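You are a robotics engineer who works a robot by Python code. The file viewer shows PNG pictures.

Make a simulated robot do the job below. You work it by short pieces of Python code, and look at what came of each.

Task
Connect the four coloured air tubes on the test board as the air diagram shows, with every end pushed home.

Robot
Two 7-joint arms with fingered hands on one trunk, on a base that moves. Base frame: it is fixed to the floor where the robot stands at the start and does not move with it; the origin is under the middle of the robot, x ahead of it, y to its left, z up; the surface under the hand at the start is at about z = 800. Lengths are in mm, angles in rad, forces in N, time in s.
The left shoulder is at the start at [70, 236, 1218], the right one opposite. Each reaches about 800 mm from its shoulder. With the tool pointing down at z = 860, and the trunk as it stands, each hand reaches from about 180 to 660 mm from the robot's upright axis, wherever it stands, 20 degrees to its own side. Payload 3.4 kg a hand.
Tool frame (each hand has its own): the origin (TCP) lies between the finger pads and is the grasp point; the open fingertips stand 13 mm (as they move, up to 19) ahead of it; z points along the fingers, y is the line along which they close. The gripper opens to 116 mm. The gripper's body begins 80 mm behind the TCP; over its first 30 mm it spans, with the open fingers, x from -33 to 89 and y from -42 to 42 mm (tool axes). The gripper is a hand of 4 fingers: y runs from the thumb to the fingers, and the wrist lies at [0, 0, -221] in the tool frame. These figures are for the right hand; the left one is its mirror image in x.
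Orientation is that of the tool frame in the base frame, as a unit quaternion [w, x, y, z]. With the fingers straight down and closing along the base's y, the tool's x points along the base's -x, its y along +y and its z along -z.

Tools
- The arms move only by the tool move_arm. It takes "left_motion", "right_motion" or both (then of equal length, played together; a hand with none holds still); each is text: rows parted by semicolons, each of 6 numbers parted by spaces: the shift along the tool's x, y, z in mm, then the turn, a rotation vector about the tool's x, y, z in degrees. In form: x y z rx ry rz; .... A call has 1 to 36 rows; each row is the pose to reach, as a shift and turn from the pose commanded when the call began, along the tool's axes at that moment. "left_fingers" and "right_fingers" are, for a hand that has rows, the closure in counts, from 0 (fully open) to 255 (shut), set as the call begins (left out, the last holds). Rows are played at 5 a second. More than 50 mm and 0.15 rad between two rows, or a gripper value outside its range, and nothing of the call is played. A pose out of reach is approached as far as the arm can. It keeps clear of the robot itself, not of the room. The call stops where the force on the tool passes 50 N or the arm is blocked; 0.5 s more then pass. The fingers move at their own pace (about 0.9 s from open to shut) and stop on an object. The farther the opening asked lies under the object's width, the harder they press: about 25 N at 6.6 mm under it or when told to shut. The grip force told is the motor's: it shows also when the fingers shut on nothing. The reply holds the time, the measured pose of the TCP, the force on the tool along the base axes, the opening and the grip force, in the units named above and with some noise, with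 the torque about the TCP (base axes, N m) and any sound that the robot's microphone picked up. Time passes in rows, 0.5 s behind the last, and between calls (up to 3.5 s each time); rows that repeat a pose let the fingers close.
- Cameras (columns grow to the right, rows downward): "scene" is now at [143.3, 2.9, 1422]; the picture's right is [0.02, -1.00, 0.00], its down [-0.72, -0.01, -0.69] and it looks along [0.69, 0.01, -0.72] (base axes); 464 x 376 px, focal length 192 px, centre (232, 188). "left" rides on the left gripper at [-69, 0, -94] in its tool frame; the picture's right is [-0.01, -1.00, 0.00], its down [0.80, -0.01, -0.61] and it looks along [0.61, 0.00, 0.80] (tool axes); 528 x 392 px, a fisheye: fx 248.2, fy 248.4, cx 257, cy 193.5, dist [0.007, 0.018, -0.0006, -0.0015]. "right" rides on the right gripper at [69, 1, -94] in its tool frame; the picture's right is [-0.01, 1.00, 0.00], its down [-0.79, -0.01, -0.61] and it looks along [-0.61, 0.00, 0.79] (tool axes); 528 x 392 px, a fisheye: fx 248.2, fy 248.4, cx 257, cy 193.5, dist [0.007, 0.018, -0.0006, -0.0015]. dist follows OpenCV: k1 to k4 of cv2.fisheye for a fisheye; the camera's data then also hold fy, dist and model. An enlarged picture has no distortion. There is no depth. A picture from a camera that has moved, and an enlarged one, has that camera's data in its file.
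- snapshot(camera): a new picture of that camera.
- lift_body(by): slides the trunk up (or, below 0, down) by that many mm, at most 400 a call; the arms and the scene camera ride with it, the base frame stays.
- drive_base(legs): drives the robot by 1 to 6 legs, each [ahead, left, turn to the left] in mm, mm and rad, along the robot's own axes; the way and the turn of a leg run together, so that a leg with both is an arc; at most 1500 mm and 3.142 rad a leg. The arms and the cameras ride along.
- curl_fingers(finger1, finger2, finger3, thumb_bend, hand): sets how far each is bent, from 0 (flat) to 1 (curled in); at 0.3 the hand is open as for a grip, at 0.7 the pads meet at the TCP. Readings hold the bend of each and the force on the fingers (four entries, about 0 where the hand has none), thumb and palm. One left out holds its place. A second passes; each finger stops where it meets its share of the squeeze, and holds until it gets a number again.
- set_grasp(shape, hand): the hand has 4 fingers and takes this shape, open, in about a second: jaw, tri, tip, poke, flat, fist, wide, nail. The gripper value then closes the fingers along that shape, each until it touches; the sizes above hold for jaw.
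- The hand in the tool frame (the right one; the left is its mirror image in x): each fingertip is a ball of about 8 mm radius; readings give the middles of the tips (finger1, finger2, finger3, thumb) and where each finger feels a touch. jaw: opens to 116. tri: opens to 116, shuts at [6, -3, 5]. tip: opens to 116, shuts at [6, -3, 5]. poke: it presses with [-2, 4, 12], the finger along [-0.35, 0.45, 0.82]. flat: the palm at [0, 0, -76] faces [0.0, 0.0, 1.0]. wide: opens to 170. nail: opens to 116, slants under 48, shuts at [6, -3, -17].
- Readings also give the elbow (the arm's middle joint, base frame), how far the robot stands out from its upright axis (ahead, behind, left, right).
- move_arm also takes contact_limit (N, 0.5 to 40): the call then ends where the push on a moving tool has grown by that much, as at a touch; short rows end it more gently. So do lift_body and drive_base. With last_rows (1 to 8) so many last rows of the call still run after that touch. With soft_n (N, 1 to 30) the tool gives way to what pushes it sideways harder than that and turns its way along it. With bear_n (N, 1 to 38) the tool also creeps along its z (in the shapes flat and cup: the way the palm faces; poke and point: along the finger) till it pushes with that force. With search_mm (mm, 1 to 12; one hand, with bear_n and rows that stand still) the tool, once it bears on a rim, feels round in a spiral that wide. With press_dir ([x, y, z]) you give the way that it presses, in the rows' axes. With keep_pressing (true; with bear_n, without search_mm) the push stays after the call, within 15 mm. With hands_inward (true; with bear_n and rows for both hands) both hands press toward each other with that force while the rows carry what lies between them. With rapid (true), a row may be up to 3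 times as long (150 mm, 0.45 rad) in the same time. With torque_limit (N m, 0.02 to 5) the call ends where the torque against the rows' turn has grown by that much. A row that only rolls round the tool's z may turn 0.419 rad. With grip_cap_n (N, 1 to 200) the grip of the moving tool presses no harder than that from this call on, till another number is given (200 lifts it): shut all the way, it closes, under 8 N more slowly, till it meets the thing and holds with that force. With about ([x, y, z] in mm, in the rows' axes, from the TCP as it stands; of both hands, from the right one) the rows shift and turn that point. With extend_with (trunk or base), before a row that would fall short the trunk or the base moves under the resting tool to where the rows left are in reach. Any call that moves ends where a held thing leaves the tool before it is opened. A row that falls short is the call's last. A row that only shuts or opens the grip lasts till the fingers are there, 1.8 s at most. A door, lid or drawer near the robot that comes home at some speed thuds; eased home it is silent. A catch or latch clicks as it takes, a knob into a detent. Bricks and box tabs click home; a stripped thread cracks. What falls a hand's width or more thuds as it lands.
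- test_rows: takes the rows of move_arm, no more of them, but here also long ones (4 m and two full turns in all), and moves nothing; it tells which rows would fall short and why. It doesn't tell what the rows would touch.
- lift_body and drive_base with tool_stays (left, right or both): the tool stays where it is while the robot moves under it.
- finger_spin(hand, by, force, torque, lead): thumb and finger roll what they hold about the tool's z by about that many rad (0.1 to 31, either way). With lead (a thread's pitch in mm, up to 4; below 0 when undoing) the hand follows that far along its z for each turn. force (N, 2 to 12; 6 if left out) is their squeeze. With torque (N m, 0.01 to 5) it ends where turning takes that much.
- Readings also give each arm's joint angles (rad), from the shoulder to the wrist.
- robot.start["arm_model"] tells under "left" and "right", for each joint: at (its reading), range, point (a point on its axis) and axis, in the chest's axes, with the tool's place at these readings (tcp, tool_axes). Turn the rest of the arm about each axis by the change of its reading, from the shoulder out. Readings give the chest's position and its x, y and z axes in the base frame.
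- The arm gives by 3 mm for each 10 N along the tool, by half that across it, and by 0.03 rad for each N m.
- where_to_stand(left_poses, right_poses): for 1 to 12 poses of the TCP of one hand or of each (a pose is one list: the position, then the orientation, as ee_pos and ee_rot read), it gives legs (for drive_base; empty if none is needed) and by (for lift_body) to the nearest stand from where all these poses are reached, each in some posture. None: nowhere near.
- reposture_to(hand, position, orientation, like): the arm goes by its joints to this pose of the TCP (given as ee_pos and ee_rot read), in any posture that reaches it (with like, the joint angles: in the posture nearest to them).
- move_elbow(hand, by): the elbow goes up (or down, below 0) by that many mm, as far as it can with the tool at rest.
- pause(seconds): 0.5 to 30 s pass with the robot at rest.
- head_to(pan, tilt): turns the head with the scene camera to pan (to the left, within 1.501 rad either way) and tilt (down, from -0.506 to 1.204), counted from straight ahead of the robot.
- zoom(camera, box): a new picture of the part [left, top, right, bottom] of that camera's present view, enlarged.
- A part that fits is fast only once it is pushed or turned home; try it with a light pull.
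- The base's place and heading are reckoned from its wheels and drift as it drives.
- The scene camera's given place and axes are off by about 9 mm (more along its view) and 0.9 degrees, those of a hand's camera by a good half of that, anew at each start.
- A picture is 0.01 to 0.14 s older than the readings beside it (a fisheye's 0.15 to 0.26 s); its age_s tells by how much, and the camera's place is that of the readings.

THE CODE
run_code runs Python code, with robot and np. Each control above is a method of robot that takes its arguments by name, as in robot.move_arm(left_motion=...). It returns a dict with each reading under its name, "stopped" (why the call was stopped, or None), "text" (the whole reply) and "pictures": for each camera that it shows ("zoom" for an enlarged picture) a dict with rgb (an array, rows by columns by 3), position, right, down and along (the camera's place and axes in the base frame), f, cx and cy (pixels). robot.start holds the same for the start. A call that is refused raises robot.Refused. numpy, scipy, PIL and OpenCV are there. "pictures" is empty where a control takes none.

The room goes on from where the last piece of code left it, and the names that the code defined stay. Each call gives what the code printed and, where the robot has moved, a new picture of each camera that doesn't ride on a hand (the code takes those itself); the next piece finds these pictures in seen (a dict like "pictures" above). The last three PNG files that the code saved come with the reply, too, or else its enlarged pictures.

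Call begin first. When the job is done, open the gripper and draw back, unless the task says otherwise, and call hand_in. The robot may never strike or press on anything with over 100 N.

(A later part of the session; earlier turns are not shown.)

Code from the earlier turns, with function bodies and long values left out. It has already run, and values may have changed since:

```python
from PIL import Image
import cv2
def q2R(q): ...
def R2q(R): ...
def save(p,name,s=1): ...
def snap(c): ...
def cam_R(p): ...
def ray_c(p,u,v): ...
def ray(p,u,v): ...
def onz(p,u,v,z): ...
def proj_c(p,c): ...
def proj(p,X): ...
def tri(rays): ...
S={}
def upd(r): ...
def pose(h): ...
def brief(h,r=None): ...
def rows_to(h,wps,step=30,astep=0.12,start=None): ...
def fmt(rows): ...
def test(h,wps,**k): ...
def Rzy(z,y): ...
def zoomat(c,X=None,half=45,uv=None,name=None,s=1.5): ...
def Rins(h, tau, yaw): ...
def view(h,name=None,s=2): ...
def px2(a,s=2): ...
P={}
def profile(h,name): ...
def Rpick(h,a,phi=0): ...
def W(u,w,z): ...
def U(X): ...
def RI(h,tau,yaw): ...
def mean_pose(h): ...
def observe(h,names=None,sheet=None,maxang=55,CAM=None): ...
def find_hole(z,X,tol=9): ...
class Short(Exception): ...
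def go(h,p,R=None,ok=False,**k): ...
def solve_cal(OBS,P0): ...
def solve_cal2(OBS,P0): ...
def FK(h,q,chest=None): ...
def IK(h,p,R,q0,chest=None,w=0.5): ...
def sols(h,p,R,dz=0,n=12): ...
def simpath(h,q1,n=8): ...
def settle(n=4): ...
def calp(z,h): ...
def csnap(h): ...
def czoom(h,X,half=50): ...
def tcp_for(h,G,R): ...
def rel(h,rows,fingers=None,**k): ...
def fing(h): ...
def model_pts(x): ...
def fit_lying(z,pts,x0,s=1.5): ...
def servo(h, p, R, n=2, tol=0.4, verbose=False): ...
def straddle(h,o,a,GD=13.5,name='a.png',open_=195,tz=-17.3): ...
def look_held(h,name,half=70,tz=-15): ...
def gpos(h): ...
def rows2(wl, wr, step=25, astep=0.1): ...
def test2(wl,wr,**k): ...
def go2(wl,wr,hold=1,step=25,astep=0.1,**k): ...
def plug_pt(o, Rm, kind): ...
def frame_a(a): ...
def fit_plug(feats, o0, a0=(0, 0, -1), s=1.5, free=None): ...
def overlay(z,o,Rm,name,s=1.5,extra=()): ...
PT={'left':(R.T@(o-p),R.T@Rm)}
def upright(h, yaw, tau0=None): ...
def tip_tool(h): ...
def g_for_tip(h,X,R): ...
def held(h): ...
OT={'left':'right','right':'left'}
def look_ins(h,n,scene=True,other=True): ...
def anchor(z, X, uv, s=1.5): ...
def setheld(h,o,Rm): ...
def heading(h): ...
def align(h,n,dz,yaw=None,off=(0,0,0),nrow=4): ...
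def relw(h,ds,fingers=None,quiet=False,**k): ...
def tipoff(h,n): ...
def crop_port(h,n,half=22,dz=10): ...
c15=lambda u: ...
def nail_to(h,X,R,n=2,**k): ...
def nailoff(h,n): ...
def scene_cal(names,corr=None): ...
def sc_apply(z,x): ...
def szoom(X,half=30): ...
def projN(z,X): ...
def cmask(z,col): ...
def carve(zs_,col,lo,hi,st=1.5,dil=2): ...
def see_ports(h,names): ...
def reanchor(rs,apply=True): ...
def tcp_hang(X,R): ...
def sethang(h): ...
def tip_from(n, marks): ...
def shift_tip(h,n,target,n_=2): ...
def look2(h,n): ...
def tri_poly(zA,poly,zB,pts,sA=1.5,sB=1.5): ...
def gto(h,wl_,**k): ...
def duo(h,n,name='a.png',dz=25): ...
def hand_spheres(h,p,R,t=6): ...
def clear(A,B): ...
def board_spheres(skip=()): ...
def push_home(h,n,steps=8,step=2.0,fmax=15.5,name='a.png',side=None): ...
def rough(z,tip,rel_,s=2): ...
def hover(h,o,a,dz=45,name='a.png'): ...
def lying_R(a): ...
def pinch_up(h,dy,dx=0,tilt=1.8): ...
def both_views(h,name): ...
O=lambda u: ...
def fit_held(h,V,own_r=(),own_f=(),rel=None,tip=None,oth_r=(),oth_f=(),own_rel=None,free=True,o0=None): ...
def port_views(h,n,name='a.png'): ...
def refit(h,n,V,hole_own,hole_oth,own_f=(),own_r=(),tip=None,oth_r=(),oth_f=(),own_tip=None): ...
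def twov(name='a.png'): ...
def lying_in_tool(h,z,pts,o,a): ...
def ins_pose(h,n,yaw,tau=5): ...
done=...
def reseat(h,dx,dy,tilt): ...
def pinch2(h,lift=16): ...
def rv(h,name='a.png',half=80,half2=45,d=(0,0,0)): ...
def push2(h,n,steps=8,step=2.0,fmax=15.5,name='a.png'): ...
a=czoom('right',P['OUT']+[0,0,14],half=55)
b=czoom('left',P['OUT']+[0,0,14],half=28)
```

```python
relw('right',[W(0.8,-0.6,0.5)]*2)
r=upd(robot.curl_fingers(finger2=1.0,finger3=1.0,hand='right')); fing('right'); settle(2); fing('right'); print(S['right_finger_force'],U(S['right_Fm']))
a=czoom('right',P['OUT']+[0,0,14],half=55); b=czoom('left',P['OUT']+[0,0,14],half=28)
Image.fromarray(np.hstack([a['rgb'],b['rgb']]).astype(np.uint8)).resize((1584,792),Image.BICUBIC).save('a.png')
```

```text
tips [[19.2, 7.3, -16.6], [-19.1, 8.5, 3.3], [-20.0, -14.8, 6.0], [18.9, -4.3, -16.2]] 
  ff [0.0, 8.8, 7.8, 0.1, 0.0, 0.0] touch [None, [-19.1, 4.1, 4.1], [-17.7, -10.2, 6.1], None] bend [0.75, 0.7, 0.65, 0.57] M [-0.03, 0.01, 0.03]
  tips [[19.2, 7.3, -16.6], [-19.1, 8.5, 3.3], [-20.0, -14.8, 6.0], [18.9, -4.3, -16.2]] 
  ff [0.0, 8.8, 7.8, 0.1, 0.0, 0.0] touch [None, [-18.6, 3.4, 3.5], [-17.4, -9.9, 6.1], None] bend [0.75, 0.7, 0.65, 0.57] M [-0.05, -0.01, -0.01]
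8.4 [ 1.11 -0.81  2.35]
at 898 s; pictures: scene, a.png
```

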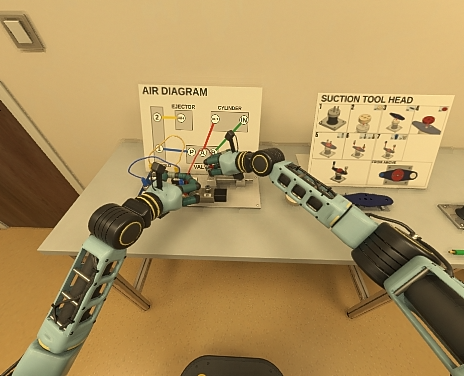

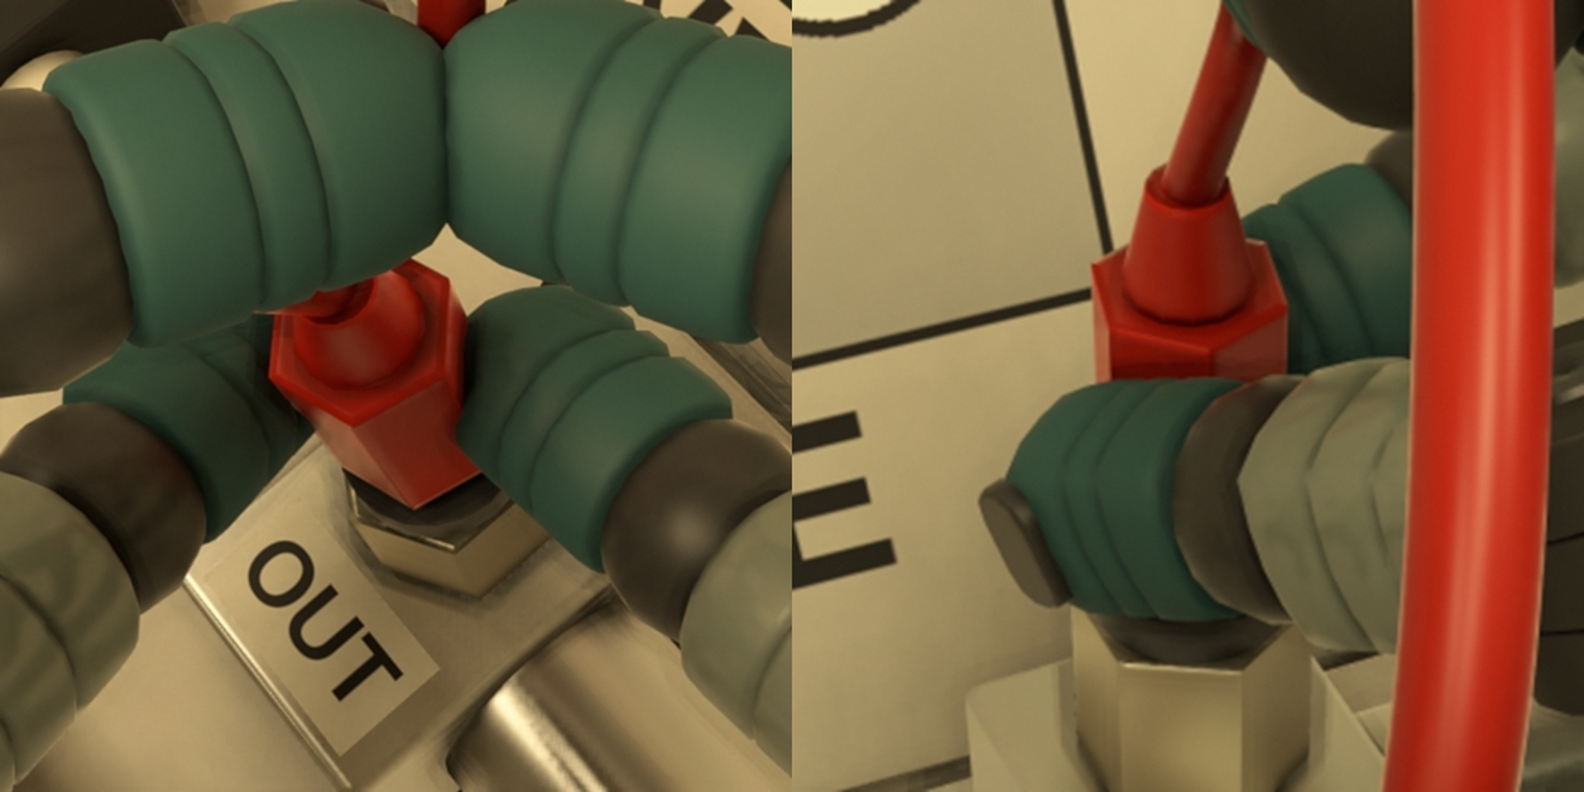

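```python
print(push2('right','OUT',steps=4,fmax=15))
```

```text
[  0.71   0.28 -24.97] [ 1.79 -2.05  3.4 ] [9.3, 7.8] [[-18.9, 3.8, 3.0], [-18.3, -9.4, 6.4]]
[ -0.16   1.05 -25.29] [ 1.86 -2.67  6.3 ] [10.3, 7.9] [[-18.7, 4.6, 4.0], [-17.3, -10.4, 6.0]]
[ -0.38   0.8  -25.8 ] [ 3.14 -3.79  9.7 ] [11.1, 7.6] [[-19.0, 3.2, 4.6], [-17.8, -10.0, 6.0]]
  >> heard: snap
[  1.14   0.09 -29.7 ] [ 1.77 -3.06 11.2 ] [11.1, 8.2] [[-19.3, 2.8, 4.1], [-17.6, -9.8, 5.9]]
True
at 902 s; pictures: scene, a.png
```

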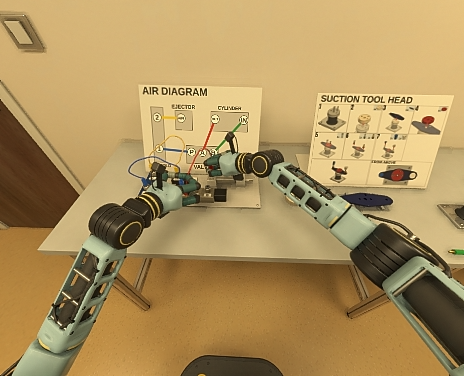

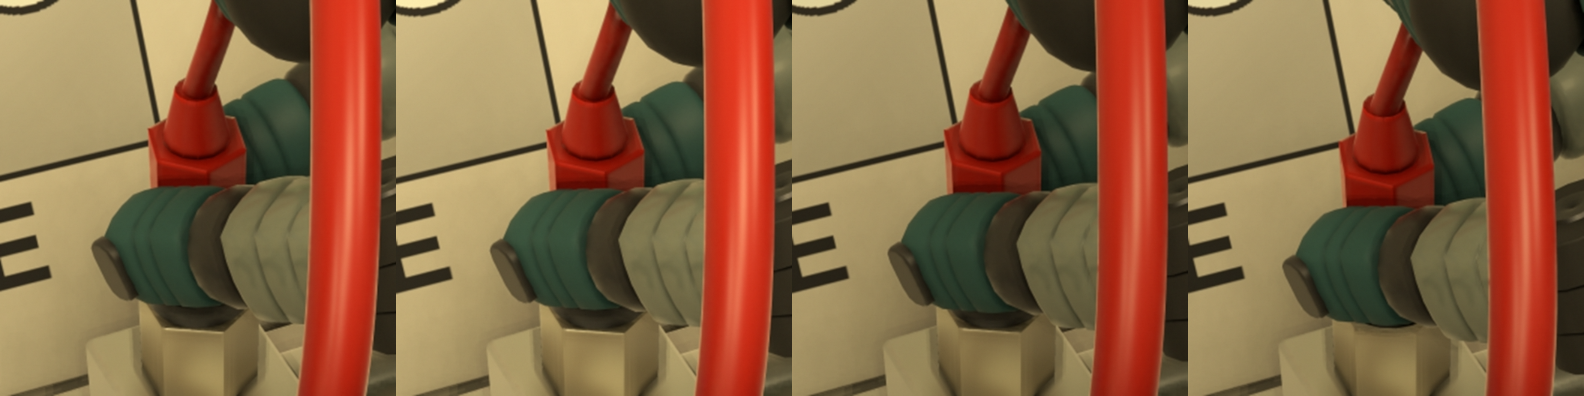

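```python
relw('right',[W(0.5,-0.8,0)]*2)
print(push2('right','OUT',steps=3,step=1.5,fmax=14.5))
a=czoom('right',P['OUT']+[0,0,14],half=55); save(a,'b.png',1.5)
```

```text
[  1.28  -0.3  -29.89] [ 0.63 -2.19 11.7 ] [10.2, 8.5] [[-19.1, 3.4, 3.4], [-17.6, -10.0, 5.9]]
[  1.25  -0.43 -30.29] [ 0.91 -2.77 13.7 ] [10.5, 8.7] [[-19.4, 2.3, 2.9], [-18.0, -9.7, 5.6]]
[  0.69   1.64 -30.69] [ 3.42 -3.03 14.3 ] [11.1, 8.1] [[-18.5, 2.5, 3.6], [-18.8, -9.7, 6.2]]
False
at 904 s; pictures: scene, a.png, b.png
```

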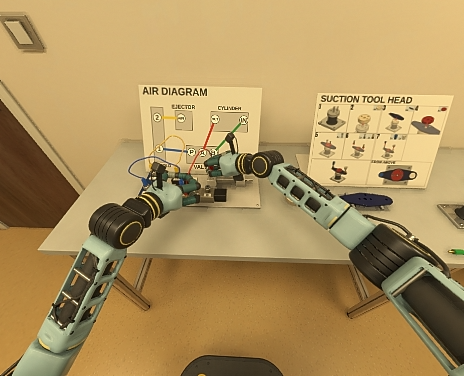

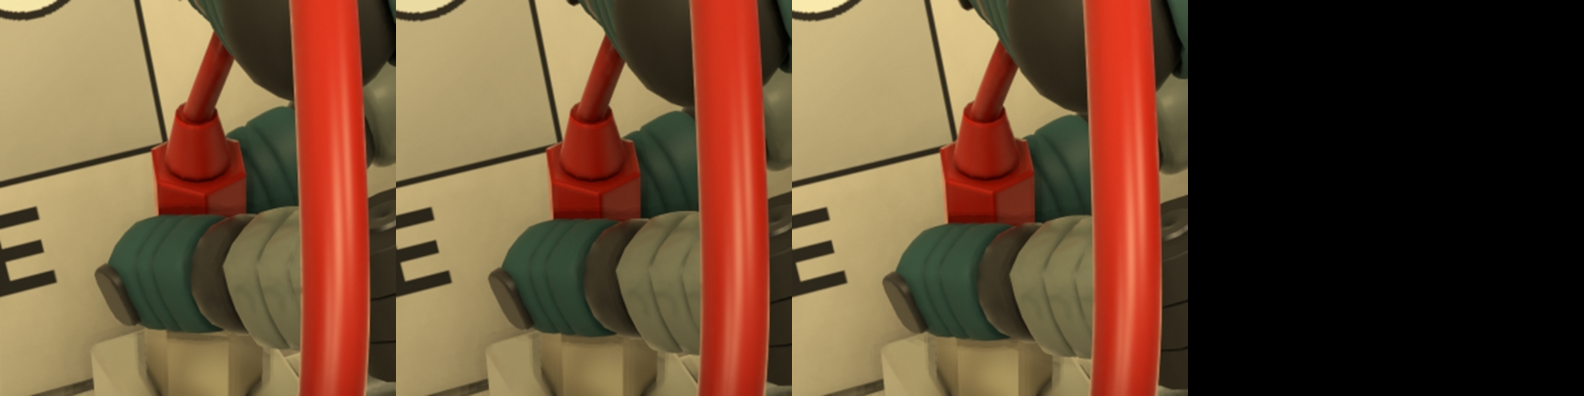

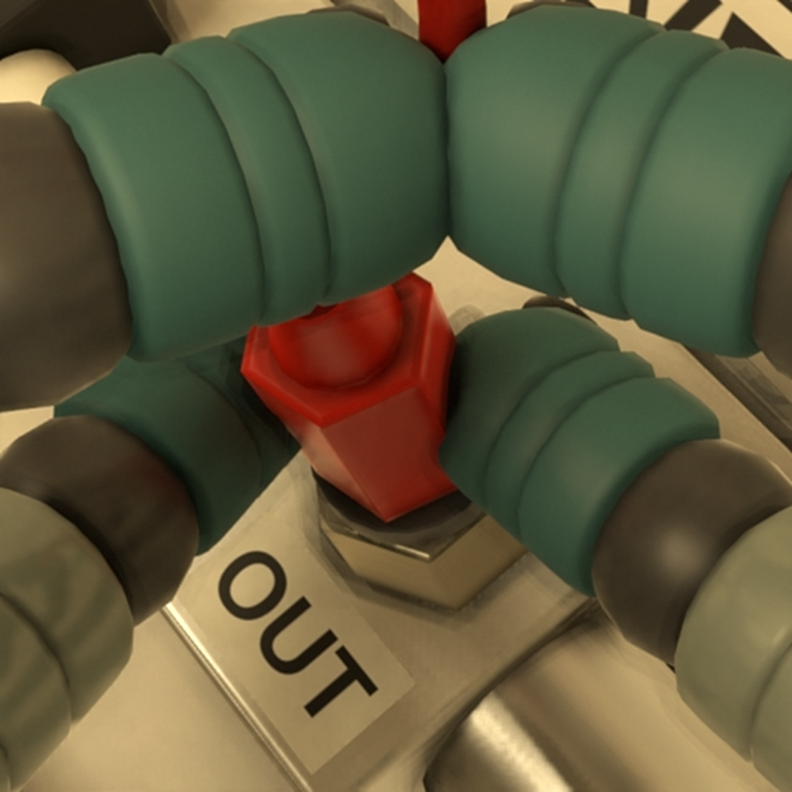

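```python
done.add('OUT')
relw('right',[W(0.3,-0.5,d) for d in(2,4,5.5,5.5)]); print(U(np.array(S['right_contact_force'])))
r=upd(robot.curl_fingers(finger2=0.58,finger3=0.58,hand='right'))
relw('right',[[0,0,d] for d in(4,9,14,14)],contact_limit=3)
rel('right',[[0]*6]*5,fingers=160,grip_cap_n=15); fing('right')
twov('a.png')
save(czoom('left',P['OUT']+[0,0,12],half=24),'b.png',1.5)
```

```text
[ 0.8 -1.   5.8]
right t 909.0 stop None p [683.6 180.6 892.6] z [ 0.33  0.83 -0.44] y [ 0.89 -0.43 -0.15] F [0.6, 0.2, -0.2] w 42.7 gf 0.1
  tips [[18.5, 27.0, -15.6], [-18.9, 26.9, -14.3], [-18.7, -27.9, -15.1], [18.8, -27.2, -15.3]] 
  ff [0.1, 0.1, 0.0, 0.1, 0.0, 0.0] touch [None, [-18.9, 2.5, 2.6], [-18.5, -11.4, 6.3], None] bend [0.59, 0.59, 0.59, 0.48] M [-0.01, -0.01, 0.02]
at 909 s; pictures: scene, a.png, b.png
```

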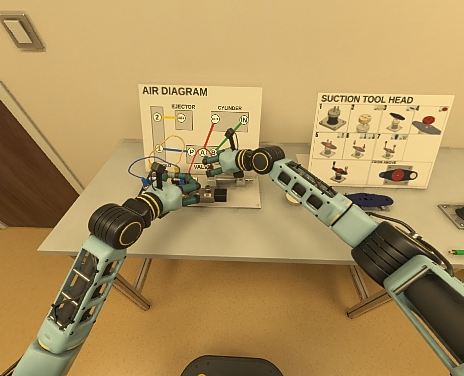

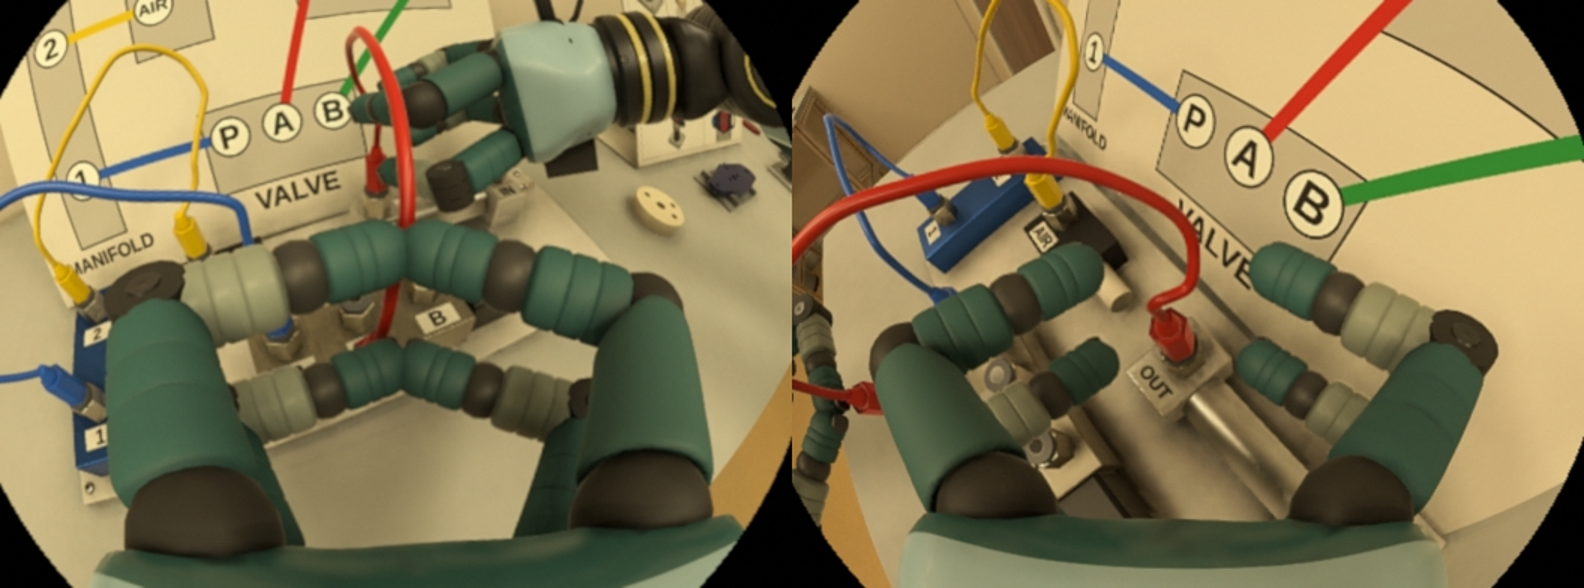

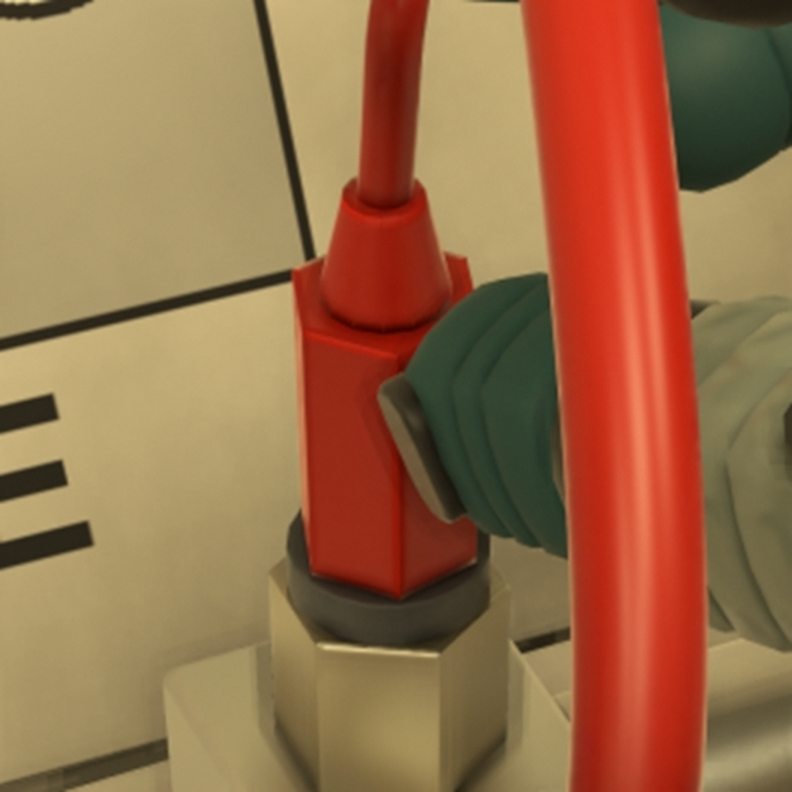

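```python
rel('right',[[0,0,-d,0,0,0] for d in(5,12,22,35,55,75)],contact_limit=3)
gto('right',[(W(610,-90,935),RI('right',15,65)),(W(570,-130,890),RI('right',5,78))],step=15,astep=0.06,fingers=100,contact_limit=4)
settle(2); fing('left')
V=rv('left',half=90,half2=36,d=pose('left')[1][:,2]*12); twov('b.png')
```

```text
right t 912.5 stop None p [657.2 115.7 924.8] z [ 0.33  0.84 -0.44] y [ 0.89 -0.43 -0.15] F [0.8, 0.1, 0.5] w 42.7 gf 0.1
right [ 570.18 -130.22  892.49] [0.531, 0.616, -0.599, 1.606, 2.105, -0.88, 0.276] [ 251.31 -458.07  901.8 ] None
  tips [[-18.7, 7.1, -16.8], [19.0, 5.2, -18.5], [18.5, -4.7, -18.5], [-18.4, -5.2, -17.2]] 
  ff [0.1, 0.0, 0.0, 0.0, 0.0, 0.1] touch [None, [23.3, 4.0, -9.3], [23.3, -3.9, -10.7], None] bend [0.75, 0.77, 0.77, 0.57] M [-0.02, -0.05, 0.01]
at 920 s; pictures: scene, a.png, b.png
```

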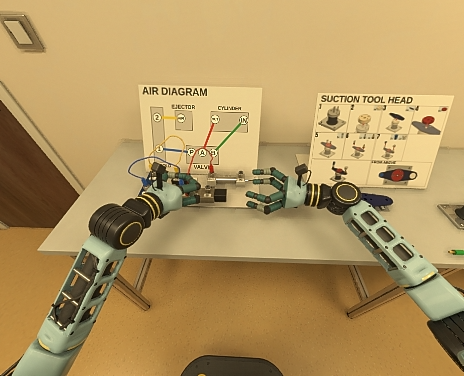

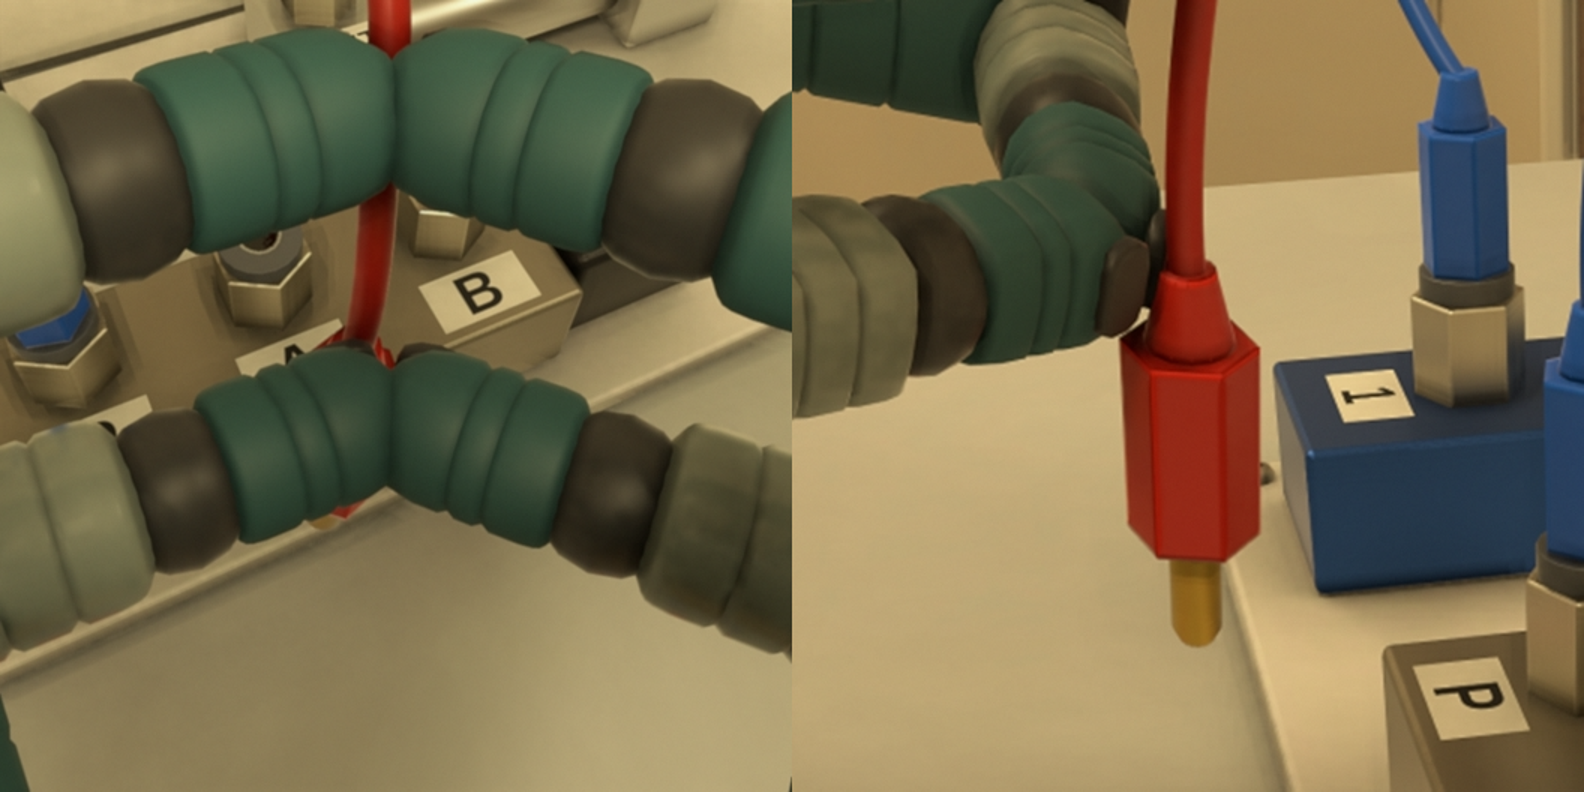

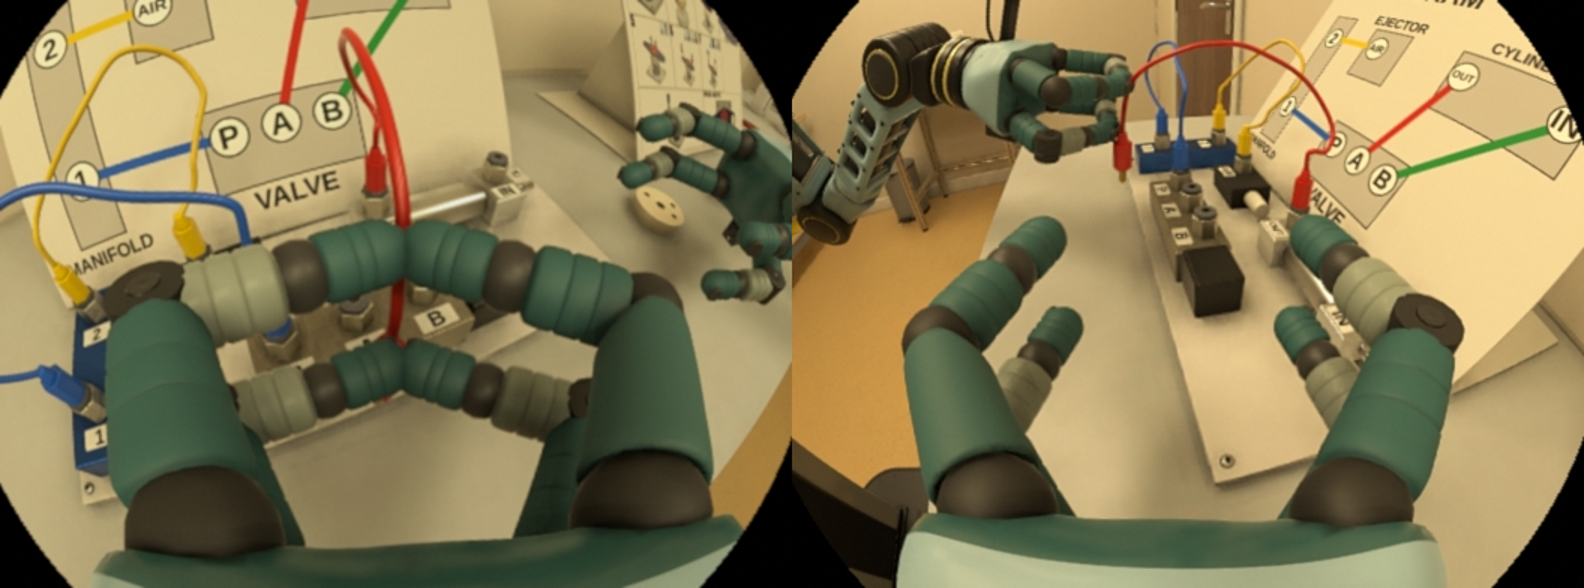

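```python
r=upd(robot.curl_fingers(finger2=0.56,finger3=0.56,hand='left')); fing('left')
gto('left',[(W(560,66,915),RI('left',22,-5)),(W(562,60,920),RI('left',32,14))],step=8,astep=0.05); settle(2); fing('left')
V=rv('left',half=90,half2=30,d=pose('left')[1][:,2]*15)
```

```text
tips [[-18.7, 7.1, -16.8], [19.0, 11.2, -8.8], [18.7, -11.0, -6.8], [-18.4, -5.2, -17.2]] 
  ff [0.0, 0.0, 0.1, 0.1, 0.1, 0.0] touch [None, [23.3, 4.0, -9.3], [23.3, -3.9, -10.7], None] bend [0.75, 0.71, 0.71, 0.57] M [-0.01, 0.0, 0.04]
left [562.7   61.48 919.6 ] [0.244, -0.134, -0.422, 2.154, -0.579, -1.538, 1.981] [201.82 112.93 834.4 ] None
  tips [[-18.7, 7.1, -16.8], [19.6, 27.6, 4.8], [19.5, -28.1, 5.6], [-18.4, -5.2, -17.2]] 
  ff [0.0, 0.0, 0.1, 0.0, 0.0, 0.1] touch [None, [23.3, 4.0, -9.3], [23.3, -3.9, -10.7], None] bend [0.75, 0.56, 0.56, 0.57] M [0.02, -0.02, 0.0]
at 927 s; pictures: scene, a.png
```

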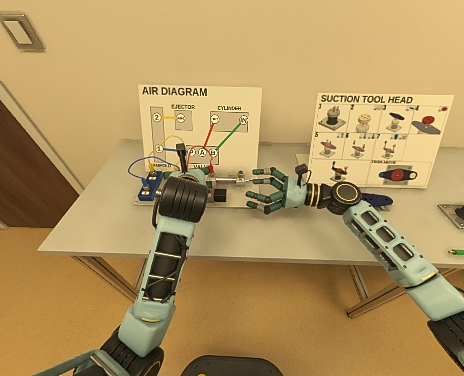

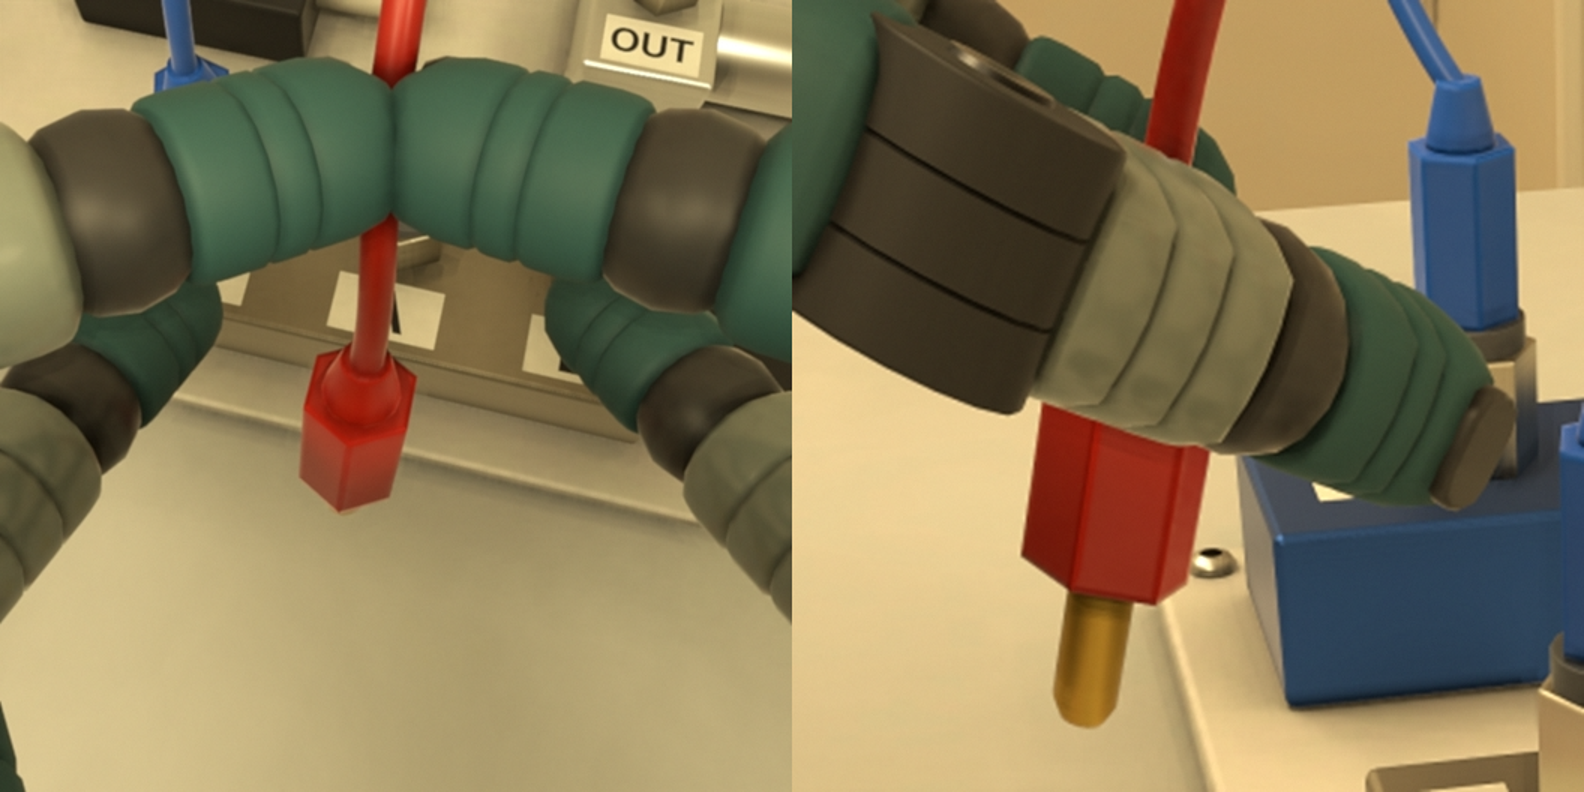

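```python
o,Rm=fit_held('left',V,own_r=[(305,410),(348,441),(406,428),(416,378),(318,355)],own_f=[(301,479),(339,511),(390,498)],oth_f=[(1022,555),(1071,589),(1156,603),(1186,581)],tip=(1085,715),o0=gpos('left')+[0,0,-30])
```

```text
fit res [2.1 2.9 0.7 1.  0.5 0.9 1.  0.3 0.3 0.5 0.6 0.7 1.6] view off [-2.13  0.24  0.55] tip [562.98  66.93 871.74] axis [-0.26 -0.01 -0.96] tilt 15.3
in tool [45.08  4.16  5.07] [0.95 0.05 0.29]
cone in tool [18.64  2.85 -3.09]
at 927 s; pictures: none, as the robot has not moved
```

```python
gto('left',[(W(575,45,945),RI('left',32,14)),(W(612,28,945),RI('left',32,14))],step=8,astep=0.05,contact_limit=4); settle(2); fing('left')
V=rv('left',half=90,half2=36,d=pose('left')[1][:,2]*15); twov('b.png')
```

```text
left [609.    26.92 945.45] [0.468, -0.183, -0.436, 1.916, -0.553, -1.55, 2.053] [253.53  99.52 864.1 ] None
  tips [[-18.7, 7.1, -16.8], [19.6, 27.6, 4.8], [19.5, -28.1, 5.6], [-18.4, -5.2, -17.2]] 
  ff [0.0, 0.1, 0.1, 0.1, 0.0, 0.0] touch [None, [23.3, 4.0, -9.3], [23.3, -3.9, -10.7], None] bend [0.75, 0.56, 0.56, 0.57] M [0.01, 0.01, 0.03]
at 932 s; pictures: scene, a.png, b.png
```

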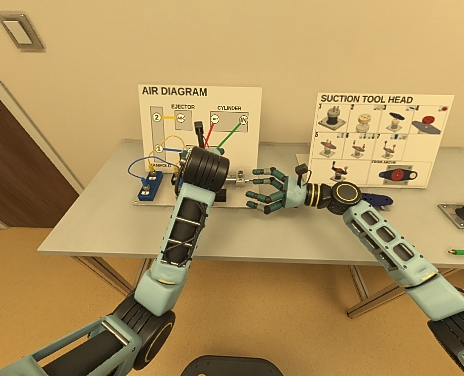

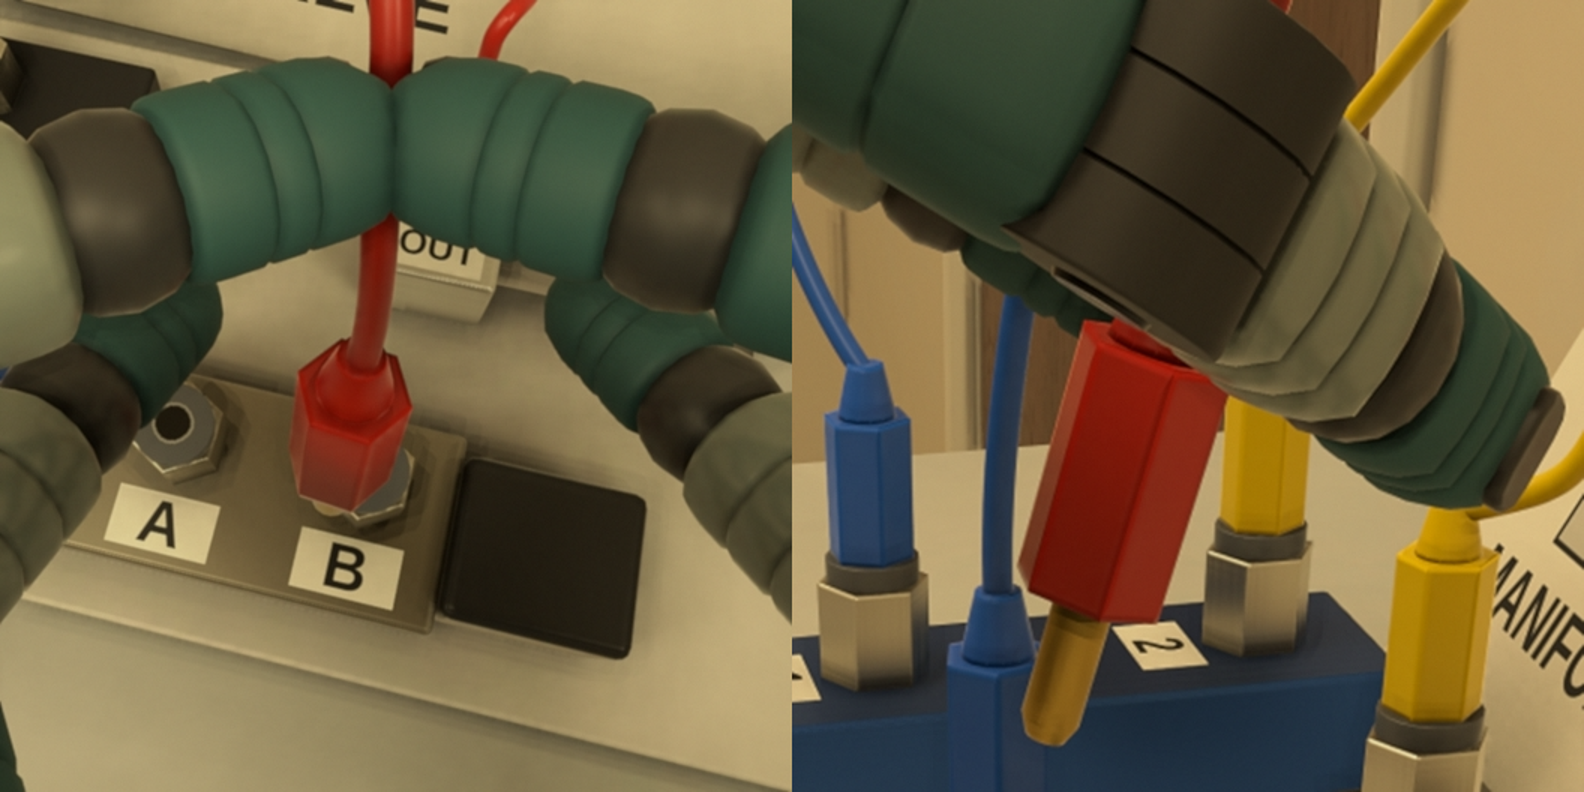

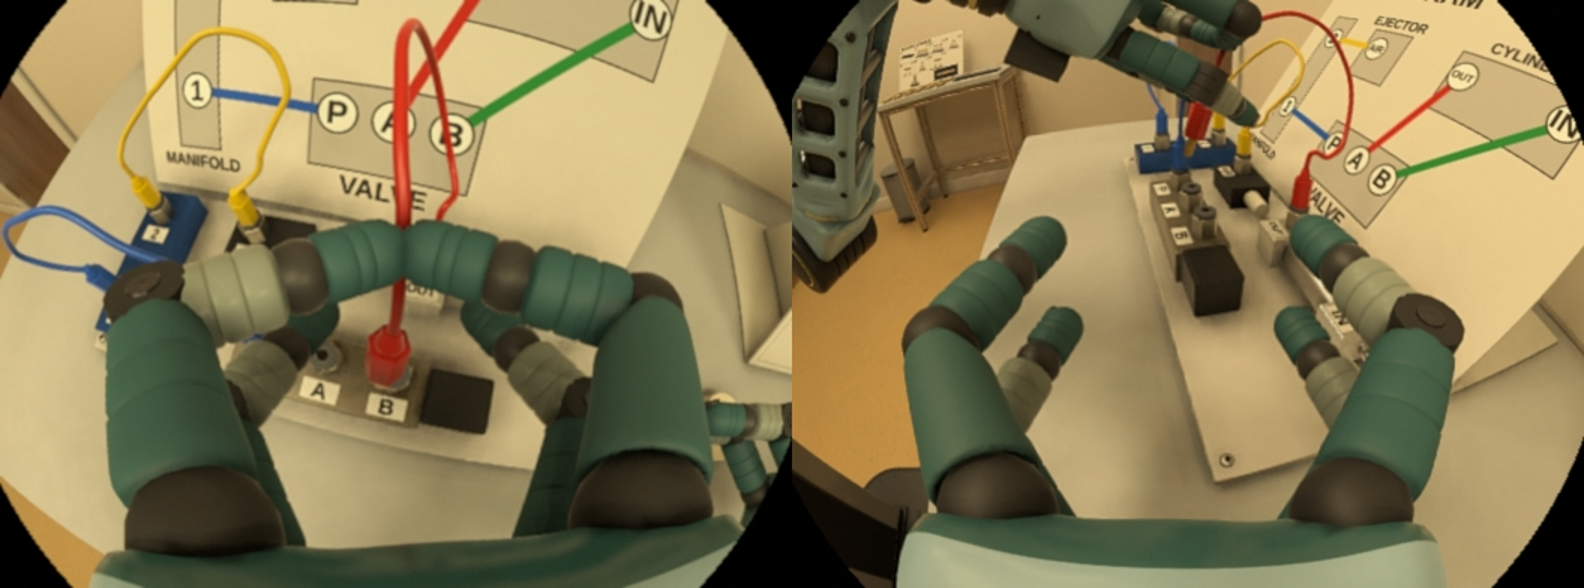

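```python
r=upd(robot.curl_fingers(finger2=0.62,finger3=0.62,hand='left'))
PT['left']=(np.array([43.,3.5,2.5]),PT['left'][1])
R=RI('left',17,18); g=g_for_tip('left',P['A']+[0,0,16],R); print(U(g))
gto('left',[(W(605,45,935),R),(g,R)],step=6,astep=0.05,contact_limit=3); settle(3); fing('left')
V=port_views('left','A')
```

```text
[612.38  59.93 915.47]
left [616.02  60.   915.41] [0.291, -0.016, -0.508, 1.953, -0.749, -1.26, 2.295] [214.19 142.74 833.5 ] None
  tips [[-18.7, 7.1, -16.8], [18.8, 19.7, 5.0], [18.9, -19.9, 4.9], [-18.4, -5.2, -17.2]] 
  ff [0.1, 0.0, 0.1, 0.0, 0.0, 0.1] touch [None, [23.3, 4.0, -9.3], [23.3, -3.9, -10.7], None] bend [0.75, 0.62, 0.62, 0.57] M [-0.04, -0.02, 0.0]
at 937 s; pictures: scene, a.png
```

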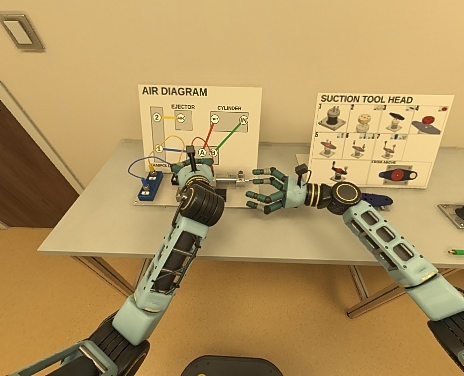

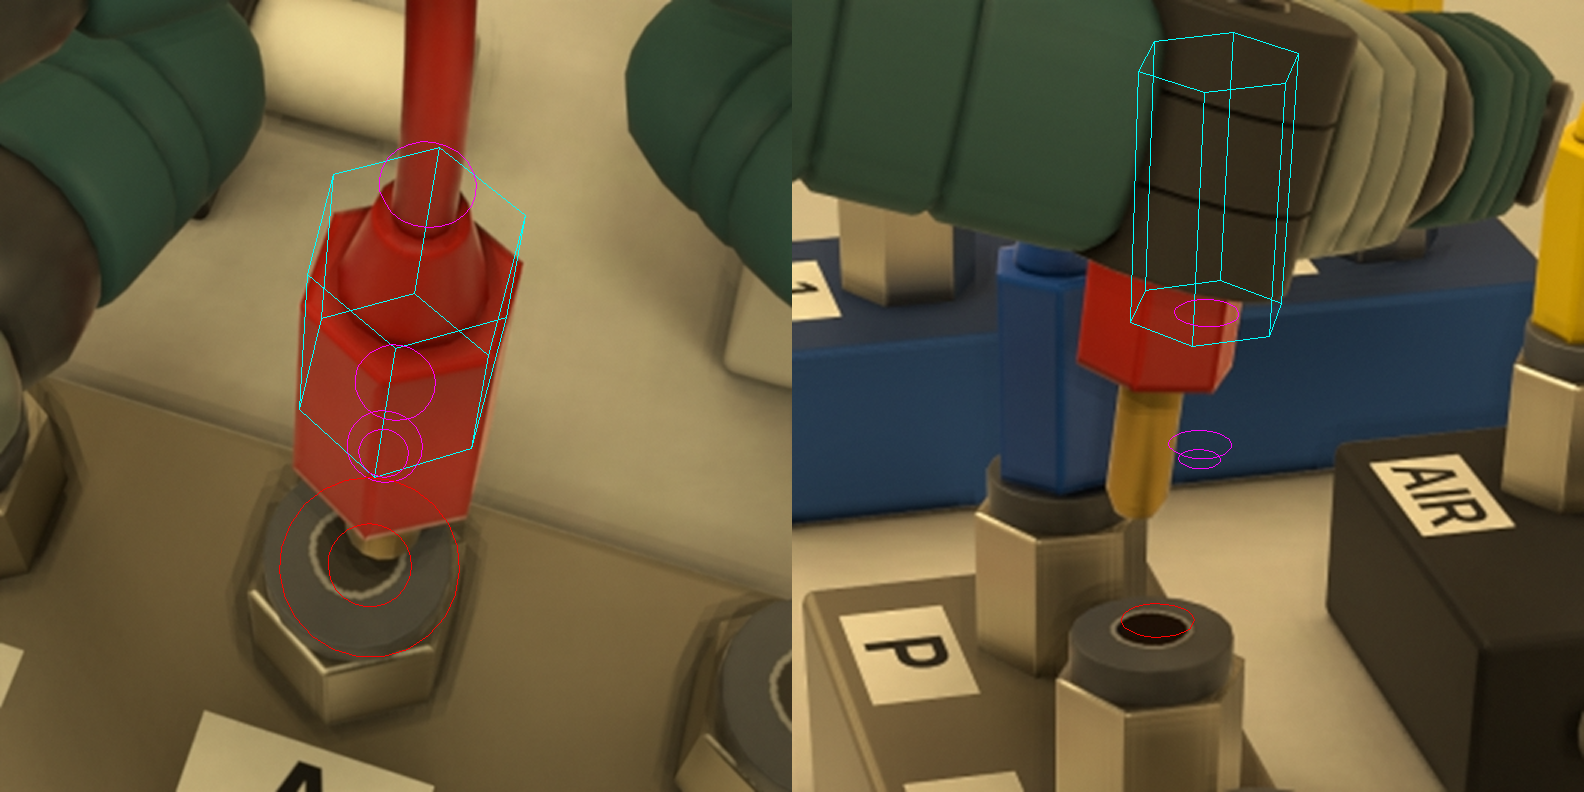

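```python
refit('left','A',V,(358,552),(1152,628),own_f=[(293,469),(364,539),(468,517)],own_r=[(301,307),(381,381),(495,358),(523,264),(334,214)],tip=(1138,510),oth_f=[(1077,361),(1136,389),(1213,393),(1233,361)],own_tip=None)
print('cone',PT['left'][0]-PT['left'][1][:,2]*27.7)
shift_tip('left','A',[0,0,3.0]); fing('left')
V=port_views('left','A')
```

```text
anchor shift [-0.32 -1.32 -0.32]
anchor shift [0.52 0.34 0.7 ]
fit res [0.9 0.7 2.  0.9 0.5 0.6 1.1 0.2 1.2 0.1 2.1 1.3 0.8] view off [0. 0. 0.] tip [620.25  64.88 870.19] axis [-0.11  0.   -0.99] tilt 6.6
tip-port [-2.4  -2.77 13.7 ] before [ 3.87  0.24 16.03]
in tool [46.83  2.68 -1.85] [0.98 0.04 0.18]
cone [19.63  1.55 -6.94]
now [-0.46 -1.77  1.97]
  tips [[-18.7, 7.1, -16.8], [18.8, 19.7, 5.0], [18.9, -19.9, 4.9], [-18.4, -5.2, -17.2]] 
  ff [0.0, 0.1, 0.0, 0.0, 0.0, 0.0] touch [None, [23.3, 4.0, -9.3], [23.3, -3.9, -10.7], None] bend [0.75, 0.62, 0.62, 0.57] M [-0.02, -0.02, 0.03]
at 944 s; pictures: scene, b.png, a.png
```

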